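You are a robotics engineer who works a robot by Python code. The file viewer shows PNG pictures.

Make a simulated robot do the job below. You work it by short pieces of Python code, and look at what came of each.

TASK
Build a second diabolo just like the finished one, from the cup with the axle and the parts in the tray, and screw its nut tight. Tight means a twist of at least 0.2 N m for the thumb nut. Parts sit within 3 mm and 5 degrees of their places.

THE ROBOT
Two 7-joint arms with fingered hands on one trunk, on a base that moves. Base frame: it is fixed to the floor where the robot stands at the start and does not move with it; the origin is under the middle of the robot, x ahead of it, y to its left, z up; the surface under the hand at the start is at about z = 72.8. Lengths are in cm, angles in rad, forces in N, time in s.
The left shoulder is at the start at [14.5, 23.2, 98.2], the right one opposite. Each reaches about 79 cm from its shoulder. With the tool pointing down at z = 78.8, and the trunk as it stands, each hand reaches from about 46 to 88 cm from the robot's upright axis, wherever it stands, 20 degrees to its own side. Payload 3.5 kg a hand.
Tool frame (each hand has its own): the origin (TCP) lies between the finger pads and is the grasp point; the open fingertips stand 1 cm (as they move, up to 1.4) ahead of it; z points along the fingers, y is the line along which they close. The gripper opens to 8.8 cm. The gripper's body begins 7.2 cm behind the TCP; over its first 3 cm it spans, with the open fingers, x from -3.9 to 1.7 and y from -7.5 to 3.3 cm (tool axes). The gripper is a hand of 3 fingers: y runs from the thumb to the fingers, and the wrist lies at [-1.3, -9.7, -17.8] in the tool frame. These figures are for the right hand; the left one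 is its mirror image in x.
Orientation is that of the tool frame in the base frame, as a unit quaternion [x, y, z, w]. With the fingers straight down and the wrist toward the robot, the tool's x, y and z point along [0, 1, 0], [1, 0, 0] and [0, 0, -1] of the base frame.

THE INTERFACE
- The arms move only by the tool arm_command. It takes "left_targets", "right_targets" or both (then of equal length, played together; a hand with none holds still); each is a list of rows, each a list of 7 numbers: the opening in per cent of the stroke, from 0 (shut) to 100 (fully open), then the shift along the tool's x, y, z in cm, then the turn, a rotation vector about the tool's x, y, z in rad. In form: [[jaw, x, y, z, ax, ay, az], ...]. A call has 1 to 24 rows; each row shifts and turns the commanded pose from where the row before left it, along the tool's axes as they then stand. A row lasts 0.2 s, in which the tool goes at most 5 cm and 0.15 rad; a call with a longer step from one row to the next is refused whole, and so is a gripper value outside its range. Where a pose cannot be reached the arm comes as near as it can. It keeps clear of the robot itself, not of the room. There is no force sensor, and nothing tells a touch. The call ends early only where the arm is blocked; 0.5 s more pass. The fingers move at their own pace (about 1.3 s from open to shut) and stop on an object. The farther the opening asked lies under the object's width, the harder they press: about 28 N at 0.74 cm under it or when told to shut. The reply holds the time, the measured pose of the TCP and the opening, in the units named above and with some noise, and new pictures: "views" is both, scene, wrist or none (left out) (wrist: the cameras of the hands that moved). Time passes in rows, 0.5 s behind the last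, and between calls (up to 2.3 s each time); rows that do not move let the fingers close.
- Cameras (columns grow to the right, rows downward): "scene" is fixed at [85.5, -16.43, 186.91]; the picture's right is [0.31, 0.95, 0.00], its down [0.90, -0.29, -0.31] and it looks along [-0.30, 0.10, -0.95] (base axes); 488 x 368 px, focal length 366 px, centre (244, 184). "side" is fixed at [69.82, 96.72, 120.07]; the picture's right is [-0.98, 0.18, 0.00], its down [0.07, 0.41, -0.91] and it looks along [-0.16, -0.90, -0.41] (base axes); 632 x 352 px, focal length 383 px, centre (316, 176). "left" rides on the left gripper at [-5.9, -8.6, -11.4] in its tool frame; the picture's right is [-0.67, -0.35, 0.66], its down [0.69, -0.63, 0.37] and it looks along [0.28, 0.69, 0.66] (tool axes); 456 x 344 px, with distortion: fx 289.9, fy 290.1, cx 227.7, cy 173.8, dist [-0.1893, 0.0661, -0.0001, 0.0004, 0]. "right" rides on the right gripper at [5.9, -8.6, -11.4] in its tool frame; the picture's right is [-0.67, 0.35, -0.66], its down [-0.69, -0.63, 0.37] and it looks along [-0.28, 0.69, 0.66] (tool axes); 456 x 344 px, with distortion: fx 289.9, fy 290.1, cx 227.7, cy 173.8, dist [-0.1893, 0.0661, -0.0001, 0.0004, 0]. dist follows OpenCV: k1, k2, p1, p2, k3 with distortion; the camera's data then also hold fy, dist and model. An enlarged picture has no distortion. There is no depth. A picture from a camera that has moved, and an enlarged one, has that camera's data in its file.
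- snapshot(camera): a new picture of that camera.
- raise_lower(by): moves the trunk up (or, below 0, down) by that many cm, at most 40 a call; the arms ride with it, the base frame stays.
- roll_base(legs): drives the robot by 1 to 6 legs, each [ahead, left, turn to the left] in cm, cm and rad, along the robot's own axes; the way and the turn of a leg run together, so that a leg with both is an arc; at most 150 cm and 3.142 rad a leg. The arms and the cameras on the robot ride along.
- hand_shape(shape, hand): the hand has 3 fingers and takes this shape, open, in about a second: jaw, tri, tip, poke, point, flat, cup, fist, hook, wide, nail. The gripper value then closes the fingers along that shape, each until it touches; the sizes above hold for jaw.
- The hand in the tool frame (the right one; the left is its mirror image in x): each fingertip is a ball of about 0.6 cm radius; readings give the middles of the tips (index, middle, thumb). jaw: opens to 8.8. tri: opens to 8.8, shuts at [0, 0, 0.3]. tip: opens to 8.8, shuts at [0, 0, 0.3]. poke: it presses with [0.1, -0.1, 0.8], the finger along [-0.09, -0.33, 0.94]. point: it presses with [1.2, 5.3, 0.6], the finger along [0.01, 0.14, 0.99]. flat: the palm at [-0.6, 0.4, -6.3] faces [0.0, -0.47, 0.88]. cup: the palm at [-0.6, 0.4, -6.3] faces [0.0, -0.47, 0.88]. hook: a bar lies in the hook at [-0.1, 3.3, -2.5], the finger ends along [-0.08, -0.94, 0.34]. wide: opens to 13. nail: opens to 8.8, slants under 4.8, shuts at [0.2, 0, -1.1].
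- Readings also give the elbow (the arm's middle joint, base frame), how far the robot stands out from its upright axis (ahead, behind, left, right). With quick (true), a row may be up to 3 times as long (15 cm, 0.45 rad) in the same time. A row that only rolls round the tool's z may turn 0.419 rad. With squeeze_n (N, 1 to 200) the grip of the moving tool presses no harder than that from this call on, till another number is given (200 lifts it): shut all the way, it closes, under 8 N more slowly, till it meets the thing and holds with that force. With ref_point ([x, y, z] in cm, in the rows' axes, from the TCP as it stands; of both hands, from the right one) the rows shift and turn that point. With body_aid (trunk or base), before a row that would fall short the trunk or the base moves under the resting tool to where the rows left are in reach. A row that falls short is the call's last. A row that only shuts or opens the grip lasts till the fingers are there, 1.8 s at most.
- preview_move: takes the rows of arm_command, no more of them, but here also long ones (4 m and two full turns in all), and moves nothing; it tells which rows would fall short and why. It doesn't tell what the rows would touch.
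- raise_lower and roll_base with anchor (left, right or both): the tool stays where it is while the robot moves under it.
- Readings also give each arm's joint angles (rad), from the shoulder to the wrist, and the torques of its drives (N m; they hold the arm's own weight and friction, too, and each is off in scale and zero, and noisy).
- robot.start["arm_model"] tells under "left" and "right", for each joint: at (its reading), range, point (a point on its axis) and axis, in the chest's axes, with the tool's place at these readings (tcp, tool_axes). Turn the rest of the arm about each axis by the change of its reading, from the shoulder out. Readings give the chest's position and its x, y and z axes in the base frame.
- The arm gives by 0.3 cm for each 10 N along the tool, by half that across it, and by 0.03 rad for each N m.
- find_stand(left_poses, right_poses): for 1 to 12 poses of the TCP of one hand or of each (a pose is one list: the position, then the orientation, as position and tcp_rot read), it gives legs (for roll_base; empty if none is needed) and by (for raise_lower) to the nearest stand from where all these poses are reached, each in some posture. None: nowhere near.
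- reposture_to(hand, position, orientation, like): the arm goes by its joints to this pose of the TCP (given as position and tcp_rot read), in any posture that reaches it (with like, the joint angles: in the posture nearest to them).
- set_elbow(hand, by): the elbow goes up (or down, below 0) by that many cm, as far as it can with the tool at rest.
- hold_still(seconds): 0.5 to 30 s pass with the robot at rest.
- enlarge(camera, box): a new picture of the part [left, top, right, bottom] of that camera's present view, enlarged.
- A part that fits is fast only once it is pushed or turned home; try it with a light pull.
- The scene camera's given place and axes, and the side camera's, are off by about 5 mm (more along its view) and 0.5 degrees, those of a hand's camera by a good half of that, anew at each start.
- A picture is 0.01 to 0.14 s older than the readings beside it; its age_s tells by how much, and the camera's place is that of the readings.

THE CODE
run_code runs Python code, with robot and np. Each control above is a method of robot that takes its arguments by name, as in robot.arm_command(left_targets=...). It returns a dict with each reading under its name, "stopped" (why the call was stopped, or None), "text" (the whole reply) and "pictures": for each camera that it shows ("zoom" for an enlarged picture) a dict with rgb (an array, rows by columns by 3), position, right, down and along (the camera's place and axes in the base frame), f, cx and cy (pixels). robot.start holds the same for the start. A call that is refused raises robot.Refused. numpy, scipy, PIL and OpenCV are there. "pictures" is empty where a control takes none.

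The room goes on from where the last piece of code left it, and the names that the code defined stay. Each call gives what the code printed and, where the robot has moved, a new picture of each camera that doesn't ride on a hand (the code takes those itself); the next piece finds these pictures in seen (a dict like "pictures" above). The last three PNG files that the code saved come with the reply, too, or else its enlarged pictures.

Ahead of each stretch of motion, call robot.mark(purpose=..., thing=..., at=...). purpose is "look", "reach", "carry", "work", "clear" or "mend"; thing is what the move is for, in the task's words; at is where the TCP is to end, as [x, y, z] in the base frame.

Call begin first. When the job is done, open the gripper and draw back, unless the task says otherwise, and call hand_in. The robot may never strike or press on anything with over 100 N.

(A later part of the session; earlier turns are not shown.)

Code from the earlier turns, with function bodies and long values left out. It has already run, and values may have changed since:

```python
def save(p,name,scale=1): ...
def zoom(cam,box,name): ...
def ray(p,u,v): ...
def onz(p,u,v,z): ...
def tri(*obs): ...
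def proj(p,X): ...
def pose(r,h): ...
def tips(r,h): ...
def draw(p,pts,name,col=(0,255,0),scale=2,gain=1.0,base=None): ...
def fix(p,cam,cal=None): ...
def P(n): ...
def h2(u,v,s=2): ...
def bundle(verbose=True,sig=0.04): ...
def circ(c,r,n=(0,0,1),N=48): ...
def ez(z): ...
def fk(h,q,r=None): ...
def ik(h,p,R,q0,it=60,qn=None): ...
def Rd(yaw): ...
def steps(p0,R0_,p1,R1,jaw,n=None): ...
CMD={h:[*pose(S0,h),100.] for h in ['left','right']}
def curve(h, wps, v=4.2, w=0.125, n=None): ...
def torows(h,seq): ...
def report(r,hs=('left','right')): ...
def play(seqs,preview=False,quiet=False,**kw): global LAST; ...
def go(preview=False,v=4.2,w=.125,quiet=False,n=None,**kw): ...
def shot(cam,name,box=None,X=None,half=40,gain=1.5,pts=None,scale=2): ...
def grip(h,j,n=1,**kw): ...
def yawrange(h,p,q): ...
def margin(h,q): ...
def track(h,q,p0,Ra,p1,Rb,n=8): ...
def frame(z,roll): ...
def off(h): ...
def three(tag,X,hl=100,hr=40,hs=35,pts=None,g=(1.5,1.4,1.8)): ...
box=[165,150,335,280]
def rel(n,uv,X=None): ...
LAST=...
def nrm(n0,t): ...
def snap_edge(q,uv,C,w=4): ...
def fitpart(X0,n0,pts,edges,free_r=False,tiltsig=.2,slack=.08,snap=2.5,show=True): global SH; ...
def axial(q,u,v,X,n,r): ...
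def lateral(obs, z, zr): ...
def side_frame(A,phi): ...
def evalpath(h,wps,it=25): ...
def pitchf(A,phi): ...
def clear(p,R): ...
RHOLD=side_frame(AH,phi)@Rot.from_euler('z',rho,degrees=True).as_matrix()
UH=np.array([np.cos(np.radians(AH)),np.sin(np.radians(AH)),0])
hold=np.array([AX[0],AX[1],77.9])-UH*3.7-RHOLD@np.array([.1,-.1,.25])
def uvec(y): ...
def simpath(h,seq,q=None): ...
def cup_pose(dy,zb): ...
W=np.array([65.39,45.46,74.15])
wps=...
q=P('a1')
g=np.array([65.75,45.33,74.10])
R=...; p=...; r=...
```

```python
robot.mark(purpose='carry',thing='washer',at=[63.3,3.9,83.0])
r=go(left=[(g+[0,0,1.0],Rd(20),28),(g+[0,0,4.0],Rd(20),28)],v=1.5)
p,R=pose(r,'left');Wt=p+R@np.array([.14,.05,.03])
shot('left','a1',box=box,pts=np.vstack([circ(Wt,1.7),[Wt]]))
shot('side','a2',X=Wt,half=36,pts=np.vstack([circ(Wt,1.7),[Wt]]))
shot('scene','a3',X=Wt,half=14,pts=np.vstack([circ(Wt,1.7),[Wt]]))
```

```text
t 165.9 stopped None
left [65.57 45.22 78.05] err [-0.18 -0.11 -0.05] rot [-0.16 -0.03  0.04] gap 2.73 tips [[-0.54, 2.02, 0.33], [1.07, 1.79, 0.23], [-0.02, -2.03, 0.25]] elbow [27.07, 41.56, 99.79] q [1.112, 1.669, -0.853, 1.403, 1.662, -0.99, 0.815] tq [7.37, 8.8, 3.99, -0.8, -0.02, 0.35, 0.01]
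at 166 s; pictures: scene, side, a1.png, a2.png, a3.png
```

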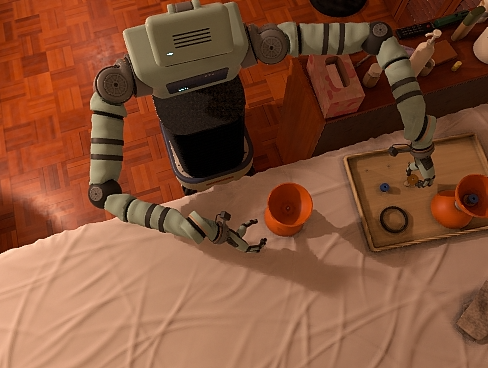

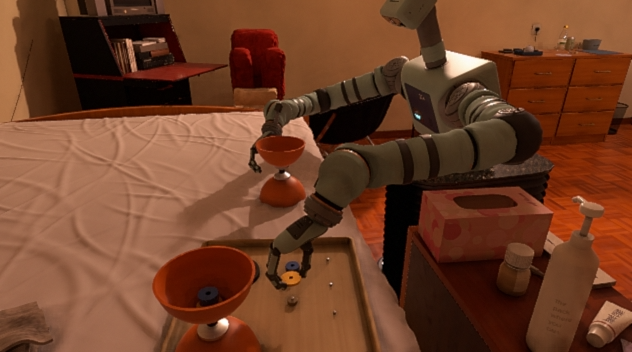

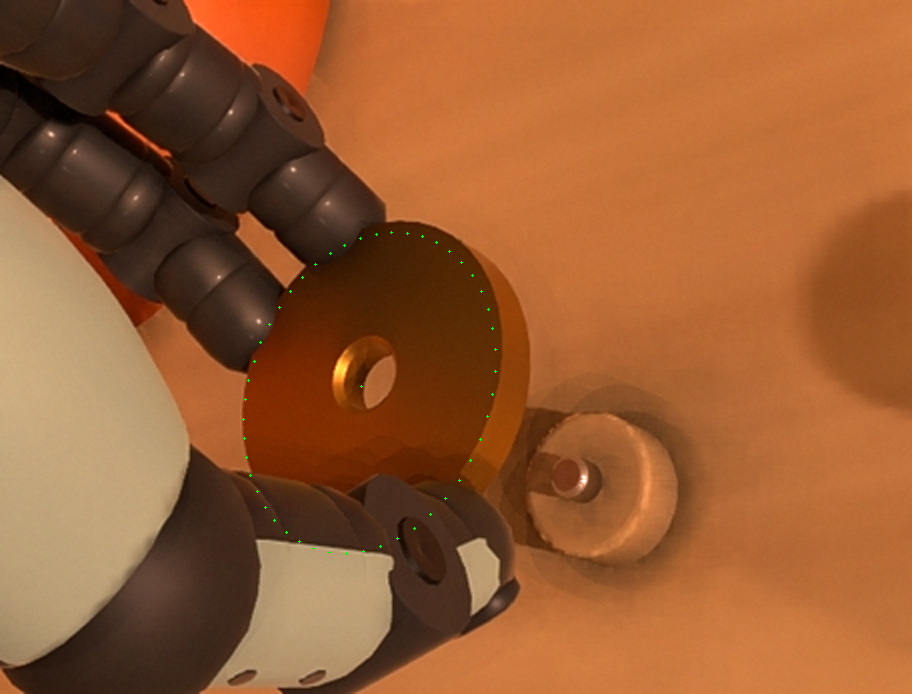

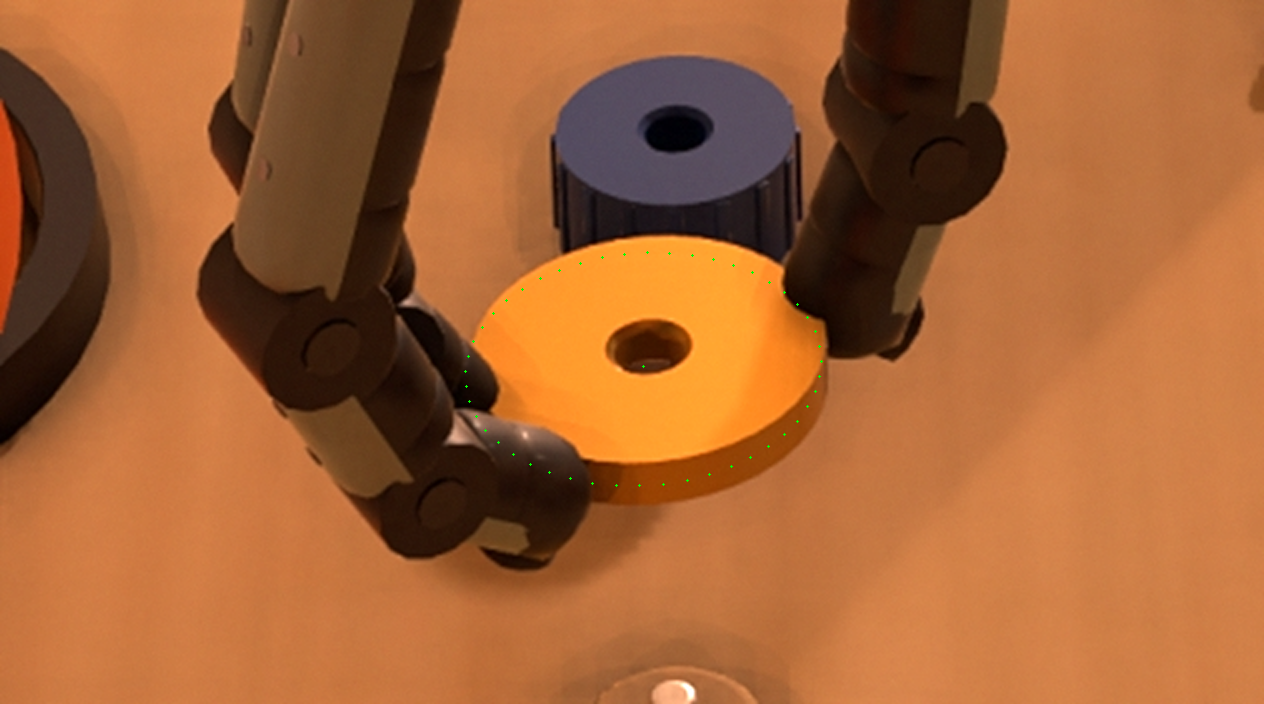

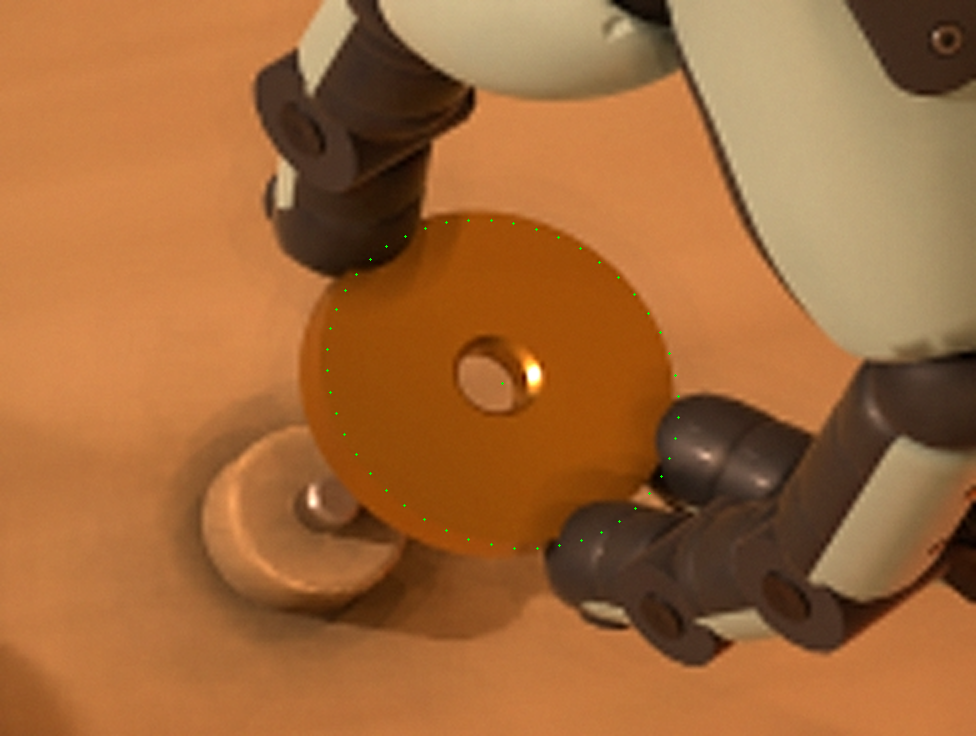

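```python
a1,a2,a3=P('a1'),P('a2'),P('a3')
X,n=fitpart(Wt,np.array([0,0,1.]),[(a1,0,364,374),(a2,0,648,347),(a3,0,498,376)],
 [(a1,1.7,0,[(400,221),(455,241),(495,305),(501,370),(480,445),(243,410),(249,362)]),
  (a2,1.7,0,[(665,236),(560,257),(490,312),(640,463),(740,444),(810,398),(750,250)]),
  (a3,1.7,0,[(480,210),(580,235),(655,310),(672,370)])],slack=.05)
p,R=pose(LAST,'left');wtool=R.T@(X-p);print(X,n,wtool,R.T@n)
AX=np.array([63.24,3.90,83.38])
for yaw in (20,10,0):
    Rw=Rd(yaw);tgt=AX+[0,0,.5+.5]-Rw@wtool
    wps=[(np.array([65.3,41,86.]),Rd(20),28),(np.array([64,18,91.]),Rw,28),(tgt+[0,1.0,6.2],Rw,28),(tgt+[0,0,3],Rw,28),(tgt,Rw,28),(tgt-[0,0,1.2],Rw,28)]
    print(yaw,evalpath('left',wps))
print(simpath('left',curve('left',wps)))
```

```text
res [-0.    0.    0.   -0.01 -0.01  0.    0.   -0.   -0.01  0.    0.   -0.01 -0.   -0.    0.   -0.    0.01  0.01 -0.02 -0.01  0.   -0.    0.    0.01] k 0.0 shifts [[0.06, -0.05, 0.0], [-0.03, 0.02, -0.02], [-0.01, 0.02, 0.01]]
[65.536 45.241 78.176] [ 0.021 -0.023  1.   ] [ 0.031 -0.024 -0.126] [-0.032  0.011 -0.999]
20 (0.58, 1.05, 5.9, 0.16, 100, [1.9, 1.0, -1.3, 1.9, 1.7, -1.9, 2.3])
10 (0.55, 1.05, 5.3, 0.15, 100, [1.8, 1.1, -1.2, 2.0, 1.6, -1.9, 2.1])
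0 (0.53, 1.05, 4.8, 0.16, 98, [1.7, 1.1, -1.1, 2.0, 1.5, -1.8, 1.8])
([([28.0, 42.0, 100.0], 0.91, 0.0), ([27.0, 42.0, 101.0], 0.88, 0.0), ([27.0, 42.0, 102.0], 0.87, 0.0), ([27.0, 42.0, 102.0], 0.86, 0.0), ([28.0, 41.0, 102.0], 0.85, 0.0), ([29.0, 41.0, 102.0], 0.78, 0.0), ([30.0, 41.0, 102.0], 0.71, 0.0), ([32.0, 40.0, 102.0], 0.66, 0.0), ([34.0, 38.0, 101.0], 0.62, 0.0), ([37.0, 36.0, 101.0], 0.58, 0.0), ([39.0, 34.0, 101.0], 0.57, 0.0), ([41.0, 32.0, 102.0], 0.58, 0.0), ([42.0, 31.0, 101.0], 0.56, 0.0), ([42.0, 31.0, 99.0], 0.54, 0.0), ([42.0, 31.0, 98.0], 0.53, 0.0)], array([ 1.682,  1.102, -1.077,  1.978,  1.545, -1.75 ,  1.803]))
at 166 s; pictures: none, as the robot has not moved
```

```python
Rw=Rd(20);o_=np.array([-.12,-.05,.22]);tgt=AX+[0,0,.5]-Rw@wtool-o_   # washer's underside at the tip
r=go(left=[(np.array([65.3,41,86.]),Rw,28),(np.array([64,18,91.5]),Rw,28),(tgt+[0,1.0,6.6],Rw,28),(tgt+[0,0,2.7],Rw,28)])
p,R=pose(r,'left');Wt=p+R@wtool;print(Wt)
shot('left','a1',box=box,pts=np.vstack([circ(Wt,1.7),[Wt],[AX]]),gain=2.2)
shot('side','a2',X=Wt+[0,0,1],half=30,pts=np.vstack([tips(r,'left'),[Wt]]))
shot('scene','a3',X=Wt,half=12,pts=np.vstack([circ(Wt,1.7),[Wt],[AX]]),gain=2)
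```

```text
t 169.1 stopped None
left [63.25  3.93 86.41] err [-0.143  0.001  0.176] rot [0.   0.   0.04] gap 2.66 tips [[-0.56, 1.97, 0.43], [0.93, 1.78, 0.27], [-0.08, -2.1, 0.21]] elbow [43.18, 28.77, 101.51] q [1.833, 1.042, -1.136, 1.937, 1.778, -2.11, 2.313] tq [11.06, 2.55, 4.17, -0.29, -0.55, 0.05, -0.02]
[63.217  3.951 86.536]
at 169 s; pictures: scene, side, a1.png, a2.png, a3.png
```

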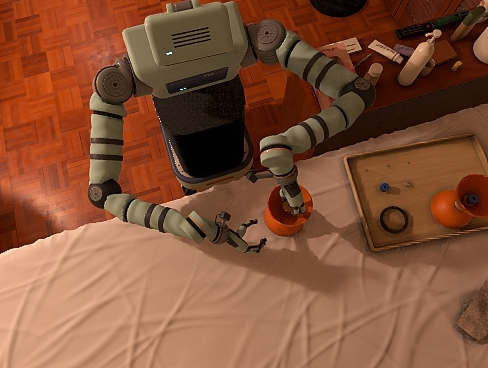

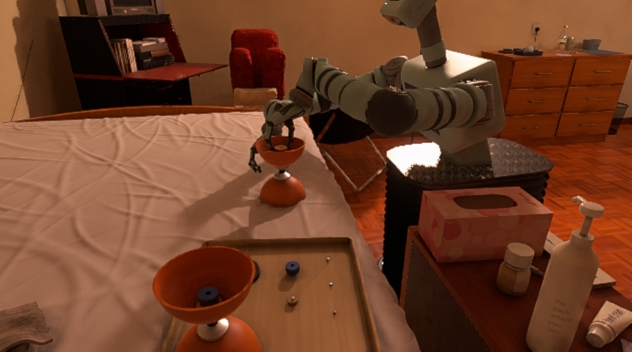

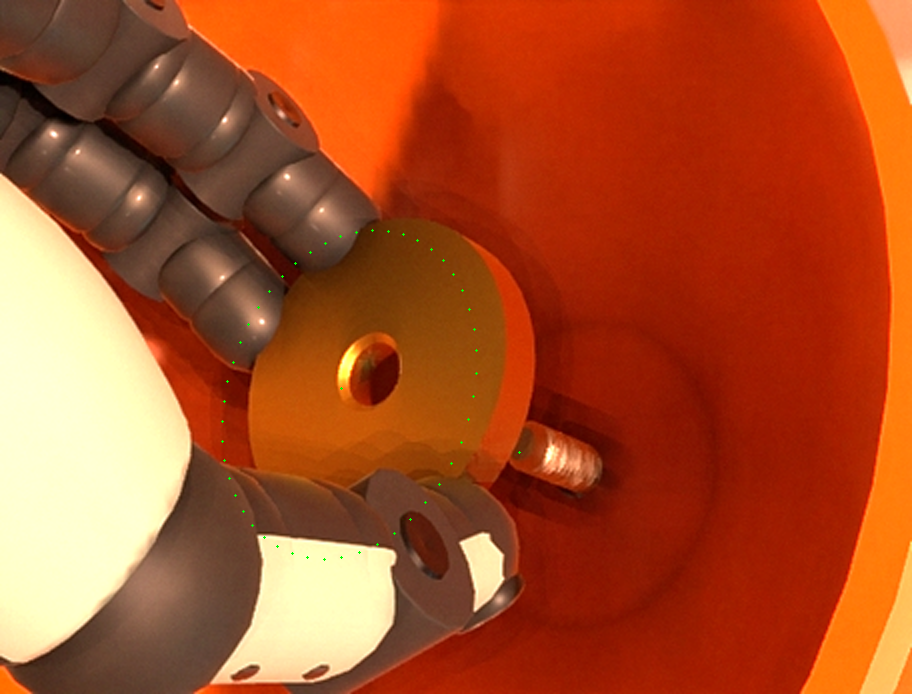

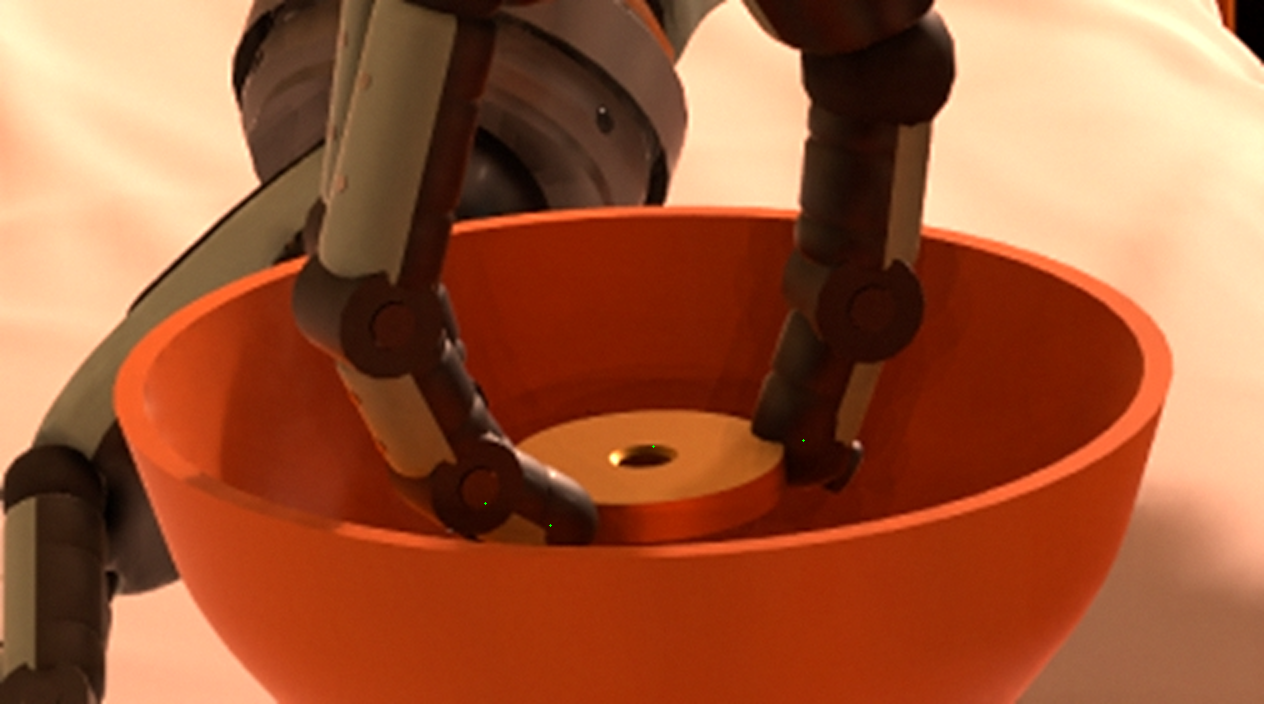

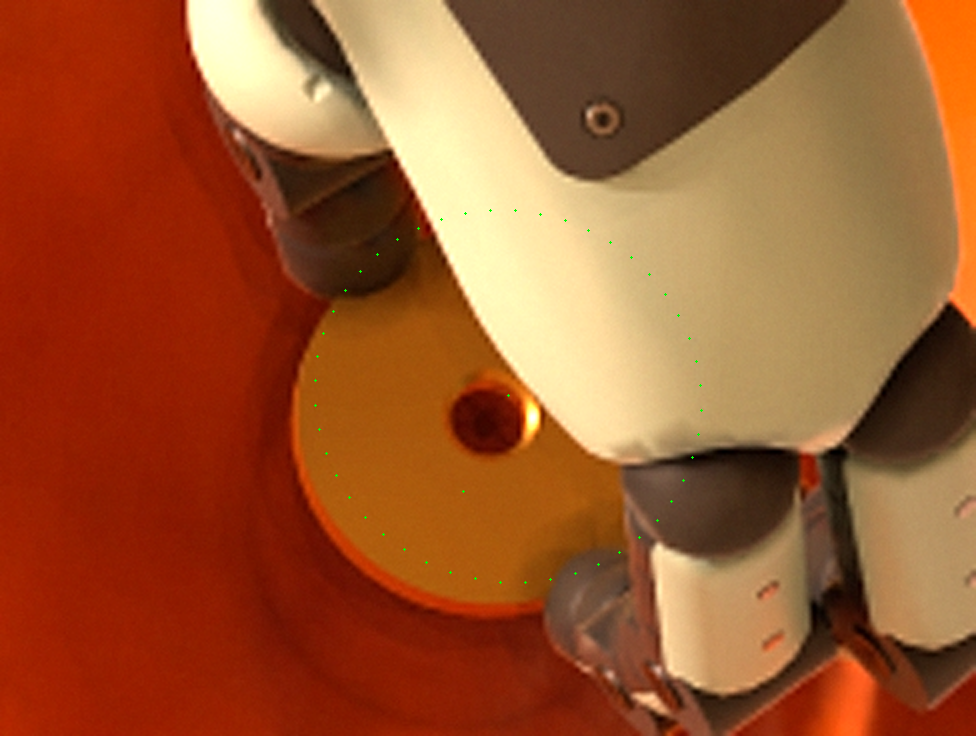

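```python
a1,a2,a3=P('a1'),P('a2'),P('a3')
X,e=tri((a2,*h2(644,457)),(a3,*h2(494,414)));print('fixed cams',X,e)
ql=rel('a1',(527,445),AX)
print('left rel',onz(ql,*h2(369,370),X[2]), tri((ql,*h2(369,370)),(a2,*h2(644,457)),(a3,*h2(494,414))))
print('axle base',onz(ql,*h2(587,475),82.1))
shot('left','a4',box=[230,205,300,260],gain=2.5)
```

```text
fixed cams [63.311  3.815 86.351] [0.01 0.01]
a1 shift [-0.056  0.096  0.034]
left rel [63.338  3.826 86.351] (array([63.318,  3.815, 86.359]), array([0.013, 0.01 , 0.016]))
axle base [63.155  3.906 82.1  ]
at 169 s; pictures: a4.png
```

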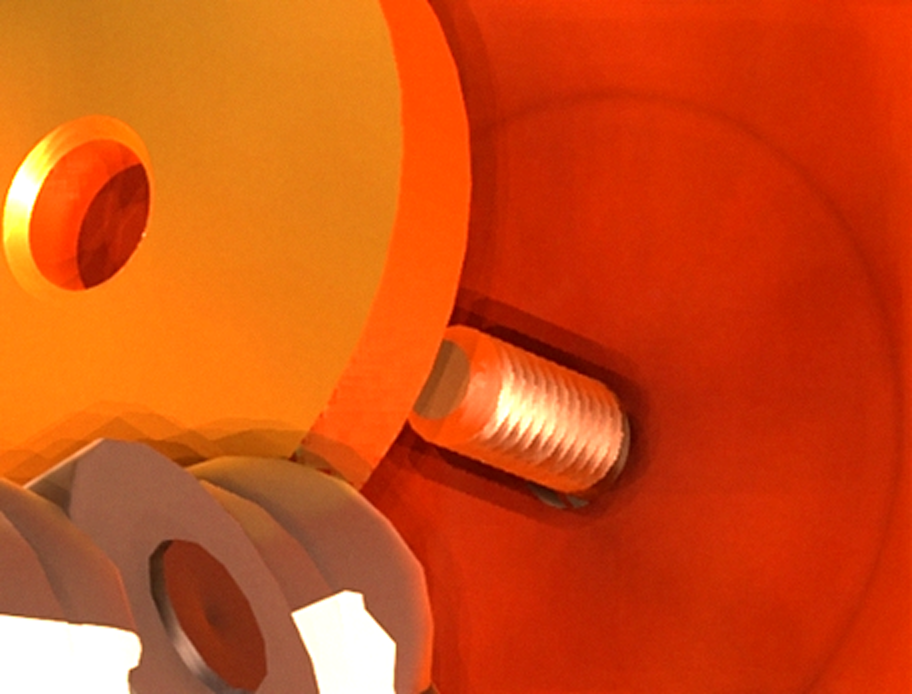

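```python
c=CMD['left'][0].copy()
r=go(left=[(c+[-.07,.07,-2.2],Rw,28)],v=1.2)
shot('left','a1',box=box,gain=2.2)
shot('scene','a3',X=AX,half=8,pts=[AX],gain=2.4)
```

```text
t 169.9 stopped None
left [63.23  3.9  84.32] err [-0.093 -0.099  0.286] rot [-0.09  0.07  0.04] gap 2.66 tips [[-0.56, 1.97, 0.43], [0.93, 1.78, 0.27], [-0.08, -2.1, 0.21]] elbow [43.48, 28.82, 100.03] q [1.789, 1.031, -1.147, 1.95, 1.721, -2.082, 2.316] tq [11.36, 2.95, 3.99, -0.15, -0.4, 0.02, 0.04]
at 170 s; pictures: scene, side, a1.png, a3.png
```

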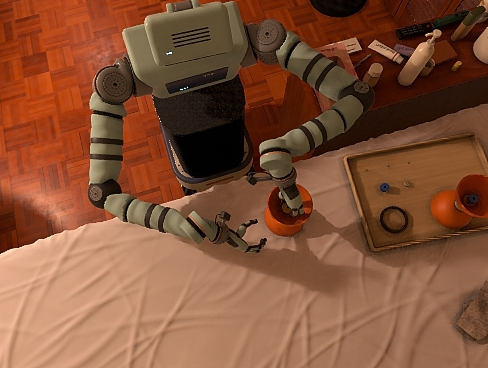

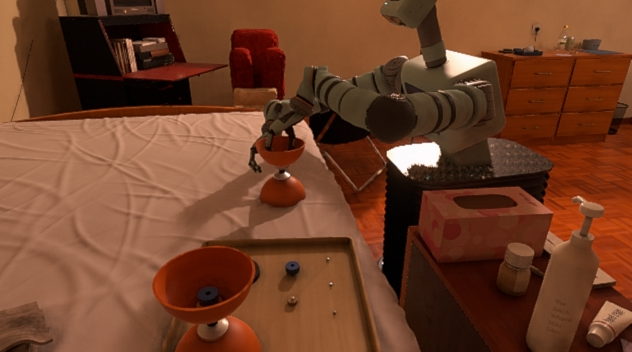

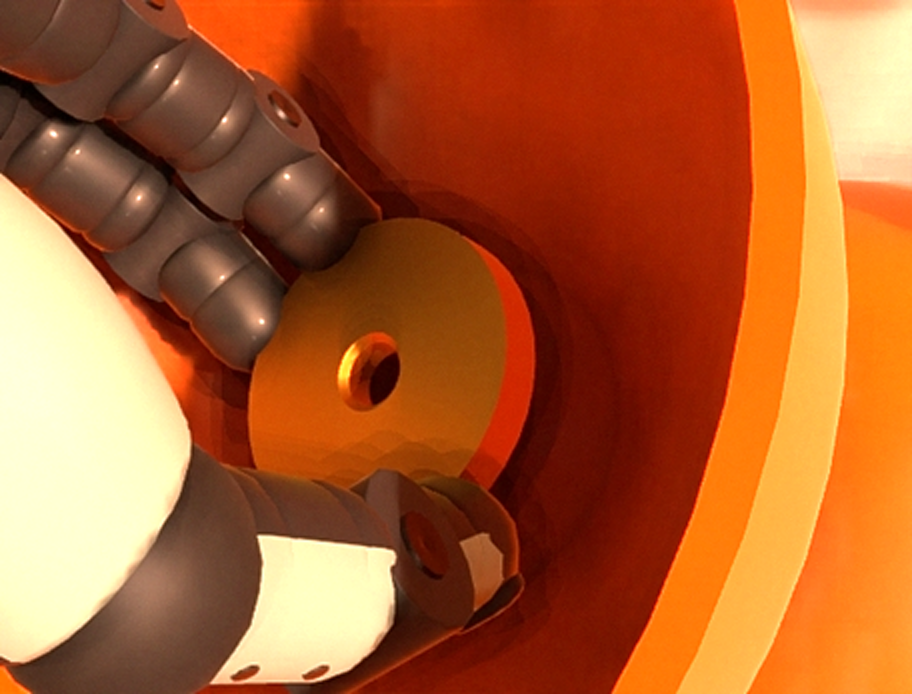

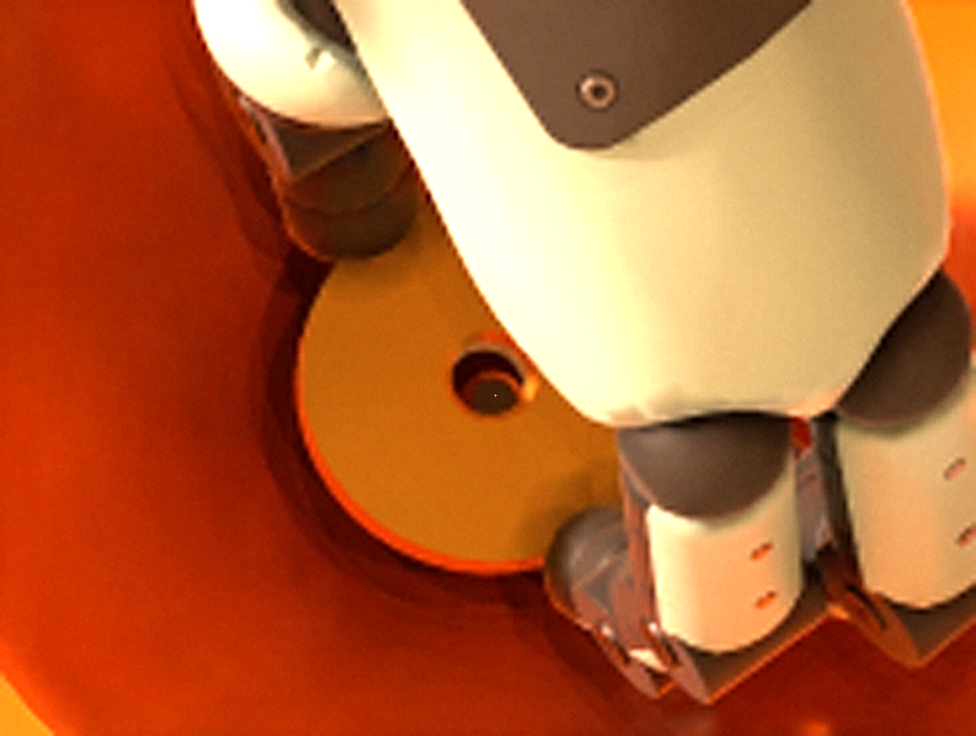

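```python
q=P('a3');d=onz(q,*h2(493,396),83.38)-onz(q,*h2(494,374),84.26);print(d)
c=CMD['left'][0].copy();d[2]=0
r=play({'left':[(c+d*.9+[0,0,-z],Rw,28) for z in (.1,.3,.5,.7,.85)]})
shot('left','a1',box=box,gain=2.2)
shot('scene','a3',X=AX,half=8,pts=[AX],gain=2.4)
```

```text
[ 0.     0.095 -0.88 ]
t 171.2 stopped None
left [63.1   4.01 83.28] err [-0.224 -0.075  0.096] rot [-0.09  0.07  0.04] gap 2.66 tips [[-0.56, 1.97, 0.43], [0.93, 1.78, 0.27], [-0.08, -2.1, 0.21]] elbow [43.08, 28.91, 99.62] q [1.768, 1.033, -1.15, 1.955, 1.691, -2.065, 2.311] tq [10.92, 2.62, 4.3, 0.21, -0.51, 0.03, 0.01]
at 171 s; pictures: scene, side, a1.png, a3.png
```

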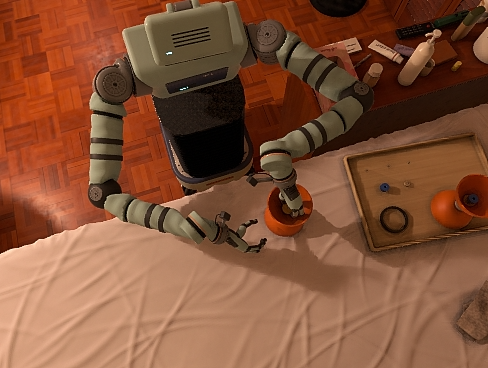

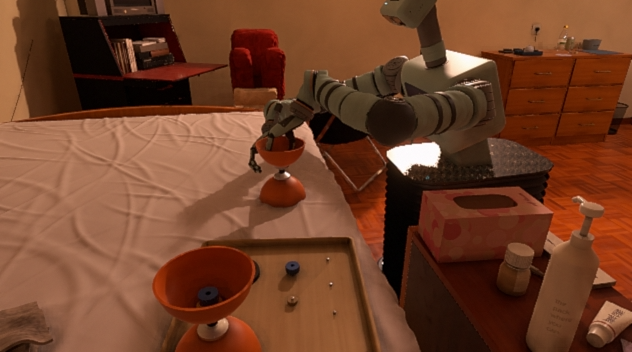

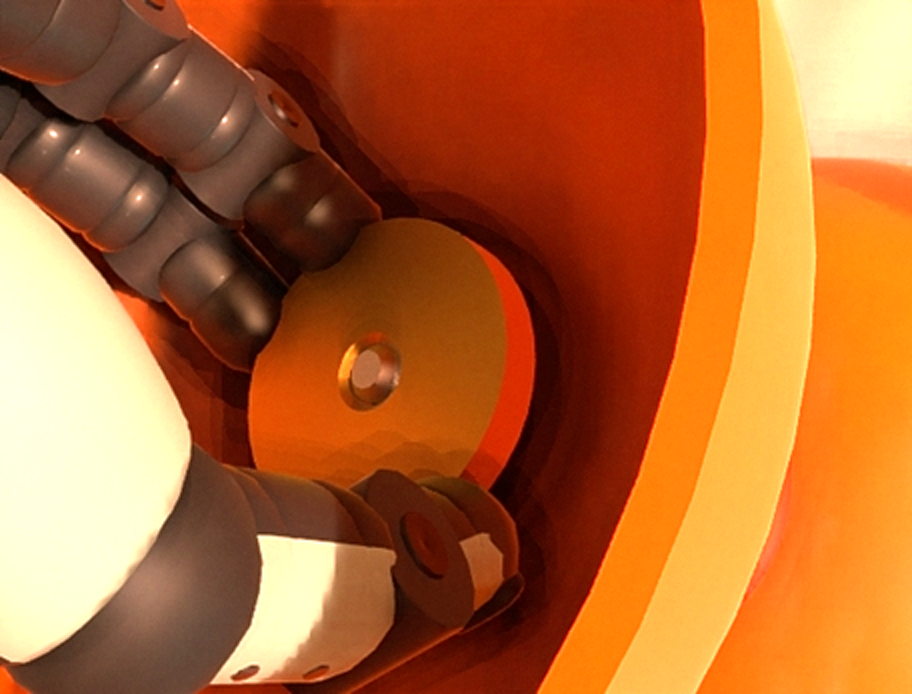

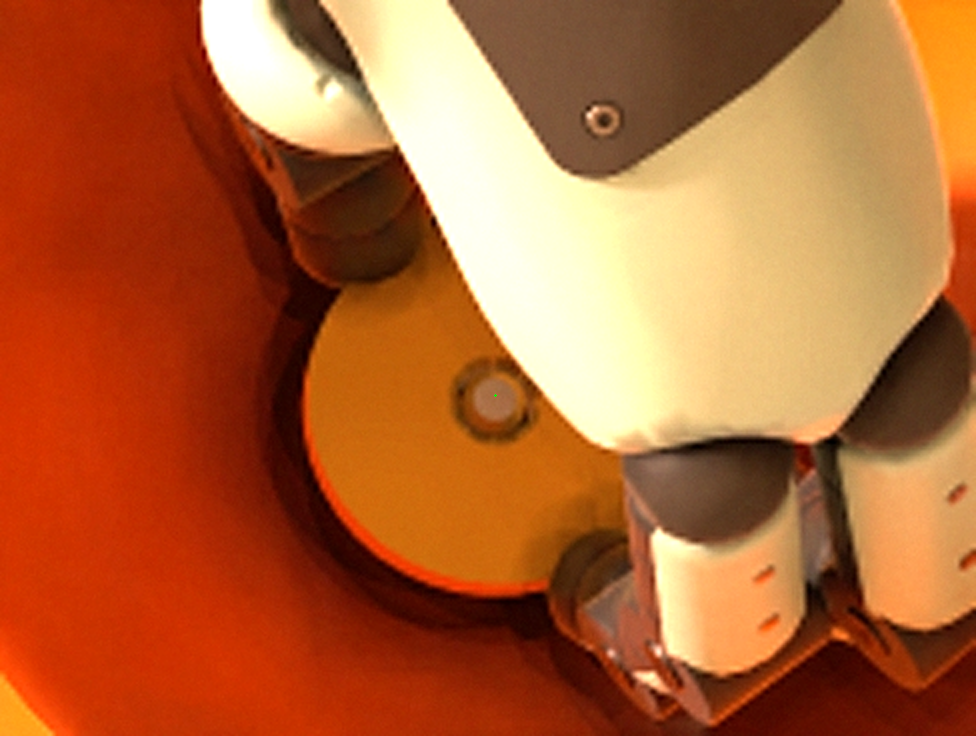

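```python
c=CMD['left'][0].copy()
robot.mark(purpose='clear',thing='washer',at=[63.2,4.0,87.0])
r=play({'left':[(c+[0,0,-.1],Rw,28),(c+[0,0,-.1],Rw,41),(c+[0,0,-.1],Rw,41),(c+[0,0,.4],Rw,42),(c+[0,0,1.6],Rw,43),(c+[0,0,3.2],Rw,43),(c+[0,0,4.2],Rw,43)]})
shot('left','a1',box=[200,170,320,260],gain=2.2)
shot('scene','a3',X=AX,half=8,pts=[AX],gain=2.4)
```

```text
t 173.6 stopped None
left [63.27  4.04 87.63] err [-0.054 -0.045  0.246] rot [-0.09  0.07  0.04] gap 3.93 tips [[-0.46, 2.53, 0.31], [0.93, 2.56, 0.35], [-0.01, -2.61, 0.32]] elbow [42.95, 28.73, 102.49] q [1.868, 1.052, -1.138, 1.932, 1.815, -2.117, 2.307] tq [11.69, 2.23, 3.79, -0.69, -0.34, -0.07, 0.04]
at 174 s; pictures: scene, side, a1.png, a3.png
```

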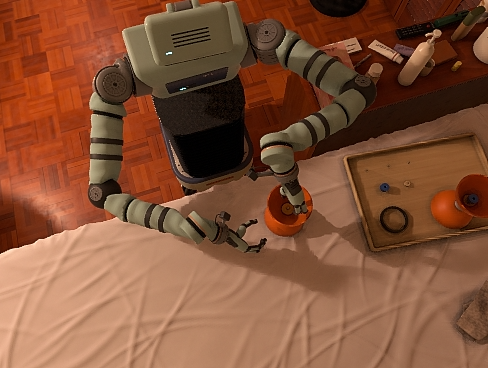

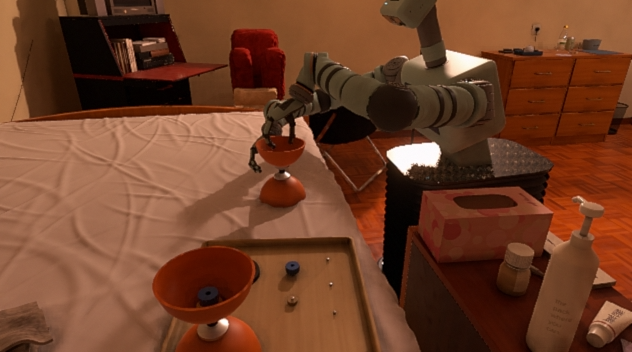

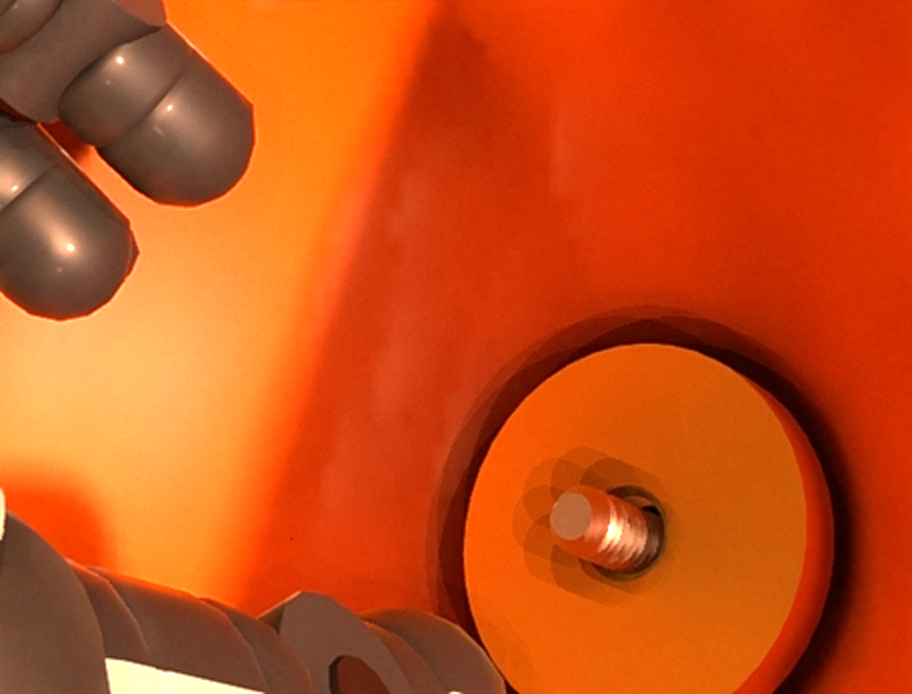

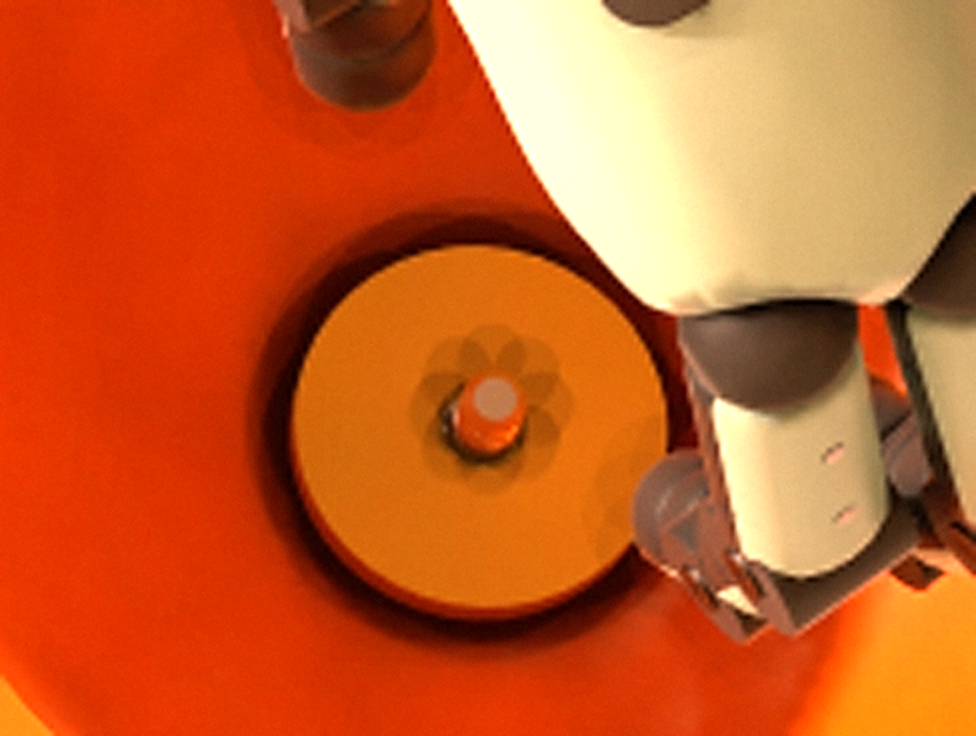

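```python
ql=rel('a1',(571,516),AX);print('washer top',tri((ql,*h2(627,533)),(P('a3'),*h2(481,424))))
print('axle scene',onz(P('a3'),*h2(494,398),83.38))
T=np.array([63.24,3.9,84.3])
q=np.array(LAST['left_joint angles'])
for rng in (range(20,71,10),range(20,-181,-10)):
    q=np.array(LAST['left_joint angles'])
    for y in rng:
        q,e=ik('left',T,Rd(y),q,it=40);J=fk('left',q)[2]
        cam=T+Rd(y)@np.array([-5.9,-8.6,-11.4])
        print(y,'e%.2f'%e,'m%.2f'%margin('left',q),q.round(2),'elbow',J[3].round(0),'wrist',J[5].round(0),'cam',cam.round(0))
print(hold,UH,RHOLD)
print('rcam',hold+RHOLD@np.array([5.9,-8.6,-11.4]),'rwrist',hold+RHOLD@np.array([-1.3,-9.7,-17.8]))
print(robot.start['arm_model']['left'])
```

```text
a1 shift [-0.024 -0.02  -0.02 ]
washer top (array([63.267,  3.859, 82.509]), array([0.002, 0.002]))
axle scene [63.261  3.882 83.38 ]
20 e0.00 m0.59 [ 1.81  1.03 -1.18  1.93  1.71 -2.04  2.29] elbow [ 43.  29. 100.] wrist [ 54.   2. 102.] cam [57. -5. 96.]
30 e0.00 m0.48 [ 1.92  1.   -1.31  1.89  1.81 -2.11  2.52] elbow [ 44.  27. 103.] wrist [ 54.   0. 102.] cam [59. -6. 96.]
40 e0.00 m0.30 [ 2.07  0.97 -1.51  1.83  1.91 -2.08  2.7 ] elbow [ 44.  25. 106.] wrist [ 55.  -1. 102.] cam [60. -6. 96.]
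50 e0.00 m0.19 [ 2.27  0.9  -1.77  1.76  2.03 -1.96  2.81] elbow [ 44.  22. 110.] wrist [ 56.  -3. 102.] cam [62. -6. 96.]
60 e0.00 m0.12 [ 2.41  0.81 -1.97  1.68  2.17 -1.86  2.88] elbow [ 43.  19. 113.] wrist [ 57.  -4. 102.] cam [64. -6. 96.]
70 e0.00 m0.06 [ 2.5   0.71 -2.13  1.59  2.32 -1.8   2.94] elbow [ 43.  16. 115.] wrist [ 59.  -5. 102.] cam [66. -6. 96.]
20 e0.00 m0.59 [ 1.81  1.03 -1.18  1.93  1.71 -2.04  2.29] elbow [ 43.  29. 100.] wrist [ 54.   2. 102.] cam [57. -5. 96.]
10 e0.00 m0.56 [ 1.75  1.07 -1.12  1.96  1.63 -1.91  2.05] elbow [43. 30. 99.] wrist [ 53.   3. 102.] cam [56. -3. 96.]
0 e0.00 m0.54 [ 1.69  1.1  -1.05  1.97  1.58 -1.77  1.79] elbow [42. 31. 99.] wrist [ 54.   5. 102.] cam [55. -2. 96.]
-10 e0.00 m0.55 [ 1.64  1.13 -0.99  1.97  1.57 -1.64  1.54] elbow [41. 32. 98.] wrist [ 54.   7. 102.] cam [54. -0. 96.]
-20 e0.00 m0.57 [ 1.59  1.15 -0.94  1.95  1.59 -1.53  1.28] elbow [40. 33. 97.] wrist [ 55.   8. 102.] cam [53.  1. 96.]
-30 e0.00 m0.60 [ 1.55  1.16 -0.9   1.91  1.65 -1.44  1.01] elbow [40. 33. 97.] wrist [ 55.  10. 102.] cam [53.  3. 96.]
-40 e0.00 m0.65 [ 1.52  1.16 -0.86  1.86  1.75 -1.38  0.75] elbow [40. 34. 96.] wrist [ 57.  11. 102.] cam [53.  5. 96.]
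-50 e0.00 m0.71 [ 1.5   1.15 -0.82  1.8   1.87 -1.37  0.49] elbow [40. 33. 96.] wrist [ 58.  12. 102.] cam [53.  7. 96.]
-60 e0.00 m0.78 [ 1.49  1.12 -0.79  1.73  2.   -1.4   0.26] elbow [40. 33. 95.] wrist [ 59.  13. 102.] cam [54.  8. 96.]
-70 e0.00 m0.73 [ 1.49  1.08 -0.77  1.65  2.13 -1.48  0.05] elbow [41. 32. 95.] wrist [ 61.  13. 102.] cam [55. 10. 96.]
-80 e0.00 m0.61 [ 1.5   1.04 -0.75  1.56  2.25 -1.59 -0.12] elbow [42. 31. 94.] wrist [ 63.  14. 102.] cam [56. 11. 96.]
-90 e0.00 m0.49 [ 1.51  0.98 -0.73  1.47  2.37 -1.72 -0.26] elbow [42. 30. 94.] wrist [ 64.  14. 102.] cam [57. 12. 96.]
-100 e0.00 m0.38 [ 1.54  0.93 -0.72  1.37  2.48 -1.87 -0.37] elbow [43. 28. 94.] wrist [ 66.  13. 102.] cam [59. 13. 96.]
-110 e0.00 m0.27 [ 1.57  0.87 -0.73  1.28  2.59 -2.03 -0.46] elbow [44. 27. 94.] wrist [ 68.  13. 102.] cam [61. 14. 96.]
-120 e0.00 m0.16 [ 1.62  0.83 -0.76  1.18  2.7  -2.2  -0.54] elbow [45. 25. 94.] wrist [ 69.  12. 102.] cam [62. 14. 96.]
-130 e0.27 m0.03 [ 1.69  0.8  -0.85  1.08  2.83 -2.32 -0.65] elbow [46. 24. 96.] wrist [ 70.  11. 102.] cam [64. 14. 96.]
-140 e5.69 m0.03 [ 1.78  0.78 -1.    0.99  2.83 -2.43 -0.76] elbow [46. 22. 98.] wrist [ 71.   9. 102.] cam [66. 14. 96.]
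-150 e12.52 m0.03 [ 1.9   0.76 -1.23  0.91  2.83 -2.51 -0.92] elbow [ 47.  21. 100.] wrist [ 72.   8. 103.] cam [68. 13. 96.]
-160 e22.32 m0.03 [ 2.09  0.72 -1.57  0.82  2.83 -2.59 -1.09] elbow [ 47.  18. 105.] wrist [ 73.   6. 106.] cam [69. 12. 96.]
-170 e49.63 m0.03 [ 2.52  0.45 -2.33  0.71  2.83 -2.73 -1.23] elbow [ 43.   8. 114.] wrist [ 69.  -4. 115.] cam [71. 11. 96.]
-180 e61.58 m0.03 [ 2.82  0.21 -2.47  0.89  2.83 -2.6  -1.3 ] elbow [ 37.   0. 119.] wrist [ 59. -17. 118.] cam [72. 10. 96.]
[64.43   0.271 77.898] [-0.309  0.951  0.   ] [[ 0.226  0.934 -0.275]
 [ 0.516  0.125  0.847]
 [ 0.826 -0.334 -0.454]]
rcam [60.868 -7.418 90.818] rwrist [ 59.974 -16.694  88.142]
{'at': [1.93732, 1.53519, -0.77161, 2.35951, 2.31343, -2.08462, 2.01498], 'range': [[-1.15192, 2.96706], [-0.40143, 2.56563], [-2.56563, 2.56563], [0.03491, 2.51327], [-2.86234, 2.86234], [-2.86234, 2.86234], [-3.00197, 3.00197]], 'point': [[3.55, 17.28, 0.01], [5.4, 23.22, 2.6], [8.16, 31.05, 6.15], [15.62, 47.93, 16.75], [17.27, 39.93, 21.78], [17.91, 21.3, 27.29], [22.63, 21.3, 24.46]], 'axis': [[0.0013, -0.9553, -0.2957], [-0.3622, -0.2761, 0.8903], [-0.3057, -0.8671, -0.3933], [0.8837, -0.1046, -0.4562], [-0.0329, 0.9584, -0.2836], [-0.8317, 0.3712, -0.4129], [-0.8572, -0.0005, 0.515]], 'slides': [False, False, False, False, False, False, False], 'tcp': [33.56, 20.04, 14.43], 'tool_axes': [[-0.0009, 1.0, -0.0005], [0.9272, 0.001, 0.3747], [0.3747, -0.0001, -0.9272]]}
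at 174 s; pictures: none, as the robot has not moved
```

```python
AX=np.array([63.25,3.89,83.38]);N_=np.array([64.41,37.51,74.73])
gN=N_+[0,0,-.36]-Rd(20)@np.array([.1,-.05,0])-np.array([-.25,.0,.1])
wl=[(np.array([63.4,5.5,91.]),Rd(20),45),(np.array([63.9,20,90.]),Rd(20),47),(gN+[0,-2,7],Rd(20),48),(gN+[0,0,2.6],Rd(20),48)]
print(evalpath('left',wl))
robot.mark(purpose='reach',thing='thumb nut',at=gN.round(1).tolist())
r=go(left=wl)
shot('left','a1',X=N_,half=60,pts=np.vstack([circ(N_,1.27),[N_]]),gain=2)
shot('side','a2',X=N_+[0,0,.6],half=36,pts=np.vstack([circ(N_,1.27),tips(r,'left')]),gain=2)
```

```text
(0.58, 1.01, 4.7, 0.15, 101, [1.3, 1.7, -1.1, 1.7, 1.5, -1.0, 1.2])
t 176.6 stopped None
left [64.41 37.42 76.85] err [-0.331 -0.013 -0.02 ] rot [-0.09  0.07  0.04] gap 4.18 tips [[-0.54, 2.64, 0.29], [0.86, 2.77, 0.35], [0.05, -2.81, 0.27]] elbow [27.29, 42.13, 100.08] q [1.105, 1.66, -0.86, 1.681, 1.457, -1.077, 1.196] tq [7.29, 8.46, 4.08, -0.37, -0.29, 0.3, 0.05]
at 177 s; pictures: scene, side, a1.png, a2.png
```

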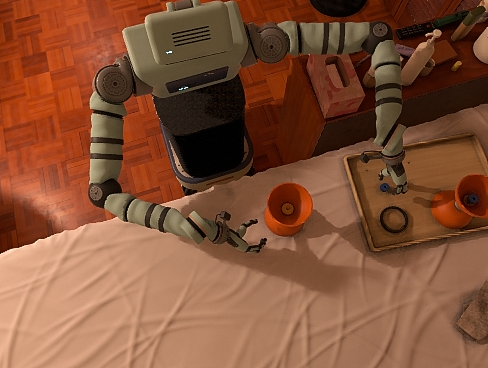

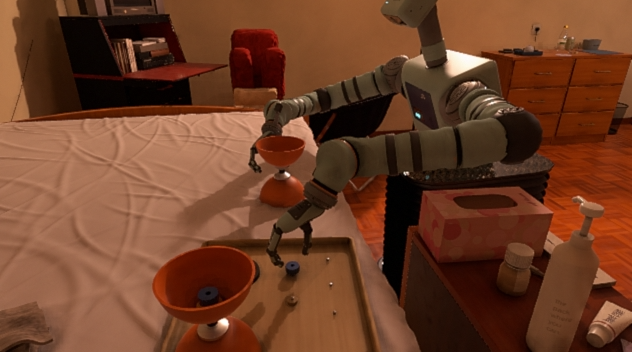

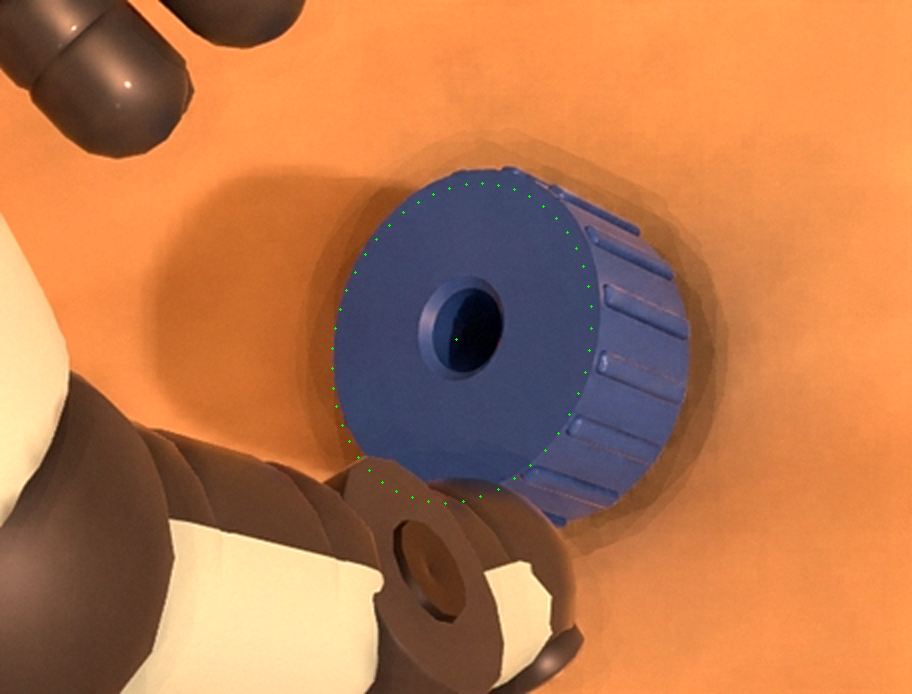

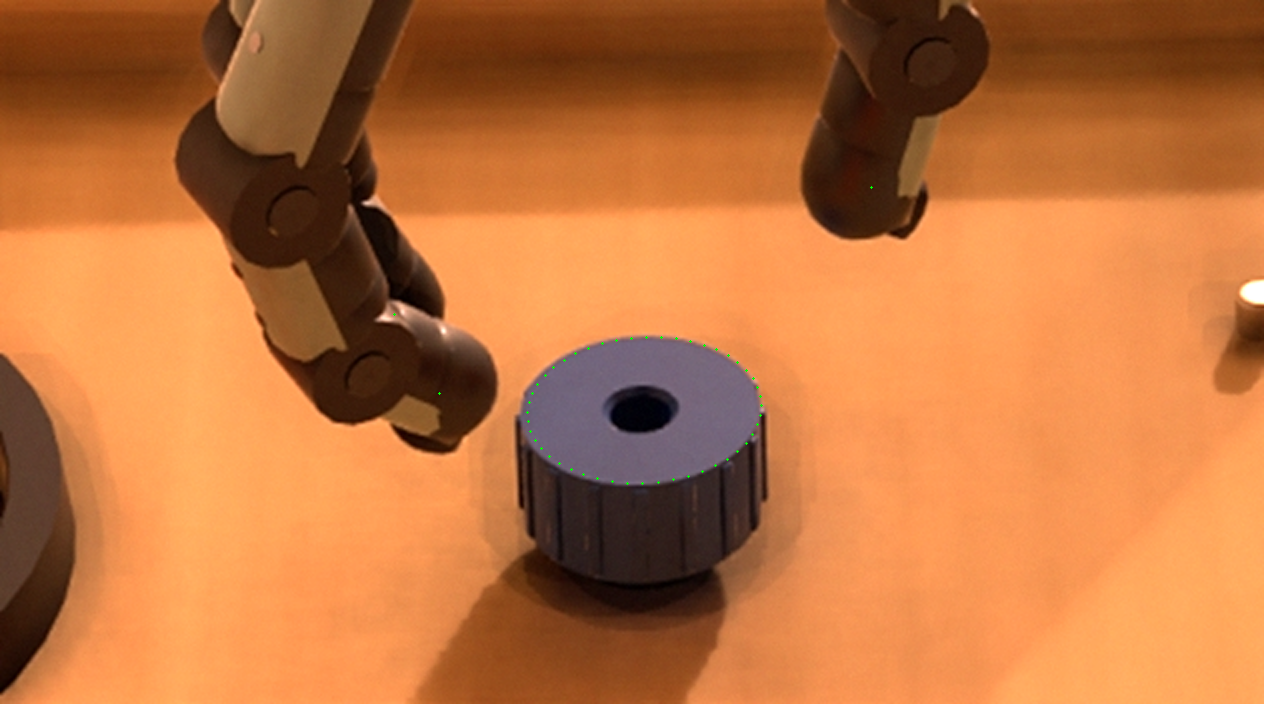

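```python
print(onz(P('a1'),*h2(461,328),74.73))
gN2=gN+[.08,-.01,0]
r=go(left=[(gN2+[0,0,1.2],Rd(20),44),(gN2,Rd(20),41)],v=1.5)
r=grip('left',17,n=2,squeeze_n=8)
p,R=pose(r,'left');ntool=R.T@(N_-p);print('nut top in tool',ntool)
shot('left','a1',box=box,pts=np.vstack([circ(N_,1.3),[N_]]),gain=2)
shot('side','a2',X=N_,half=36,pts=np.vstack([circ(N_,1.3),tips(r,'left')]),gain=2)
```

```text
[64.477 37.445 74.73 ]
t 177.6 stopped None
left [64.71 37.46 74.36] err [-0.111  0.037  0.09 ] rot [-0.09  0.07  0.04] gap 3.54 tips [[-0.52, 2.4, 0.33], [0.95, 2.44, 0.25], [0.01, -2.27, 0.32]] elbow [27.51, 41.71, 98.78] q [1.07, 1.623, -0.874, 1.662, 1.391, -1.03, 1.21] tq [7.07, 9.09, 4.18, -0.52, -0.16, 0.31, 0.03]
t 179.0 stopped None
left [64.71 37.47 74.39] err [-0.111  0.047  0.12 ] rot [-0.09  0.07  0.04] gap 1.89 tips [[-0.48, 1.51, 0.3], [1.03, 1.48, 0.25], [0.04, -1.79, 0.27]] elbow [27.46, 42.04, 98.85] q [1.07, 1.623, -0.873, 1.662, 1.391, -1.03, 1.208] tq [7.35, 8.46, 3.99, -0.09, -0.18, 0.28, 0.03]
nut top in tool [ 0.14  -0.269 -0.34 ]
at 179 s; pictures: scene, side, a1.png, a2.png
```

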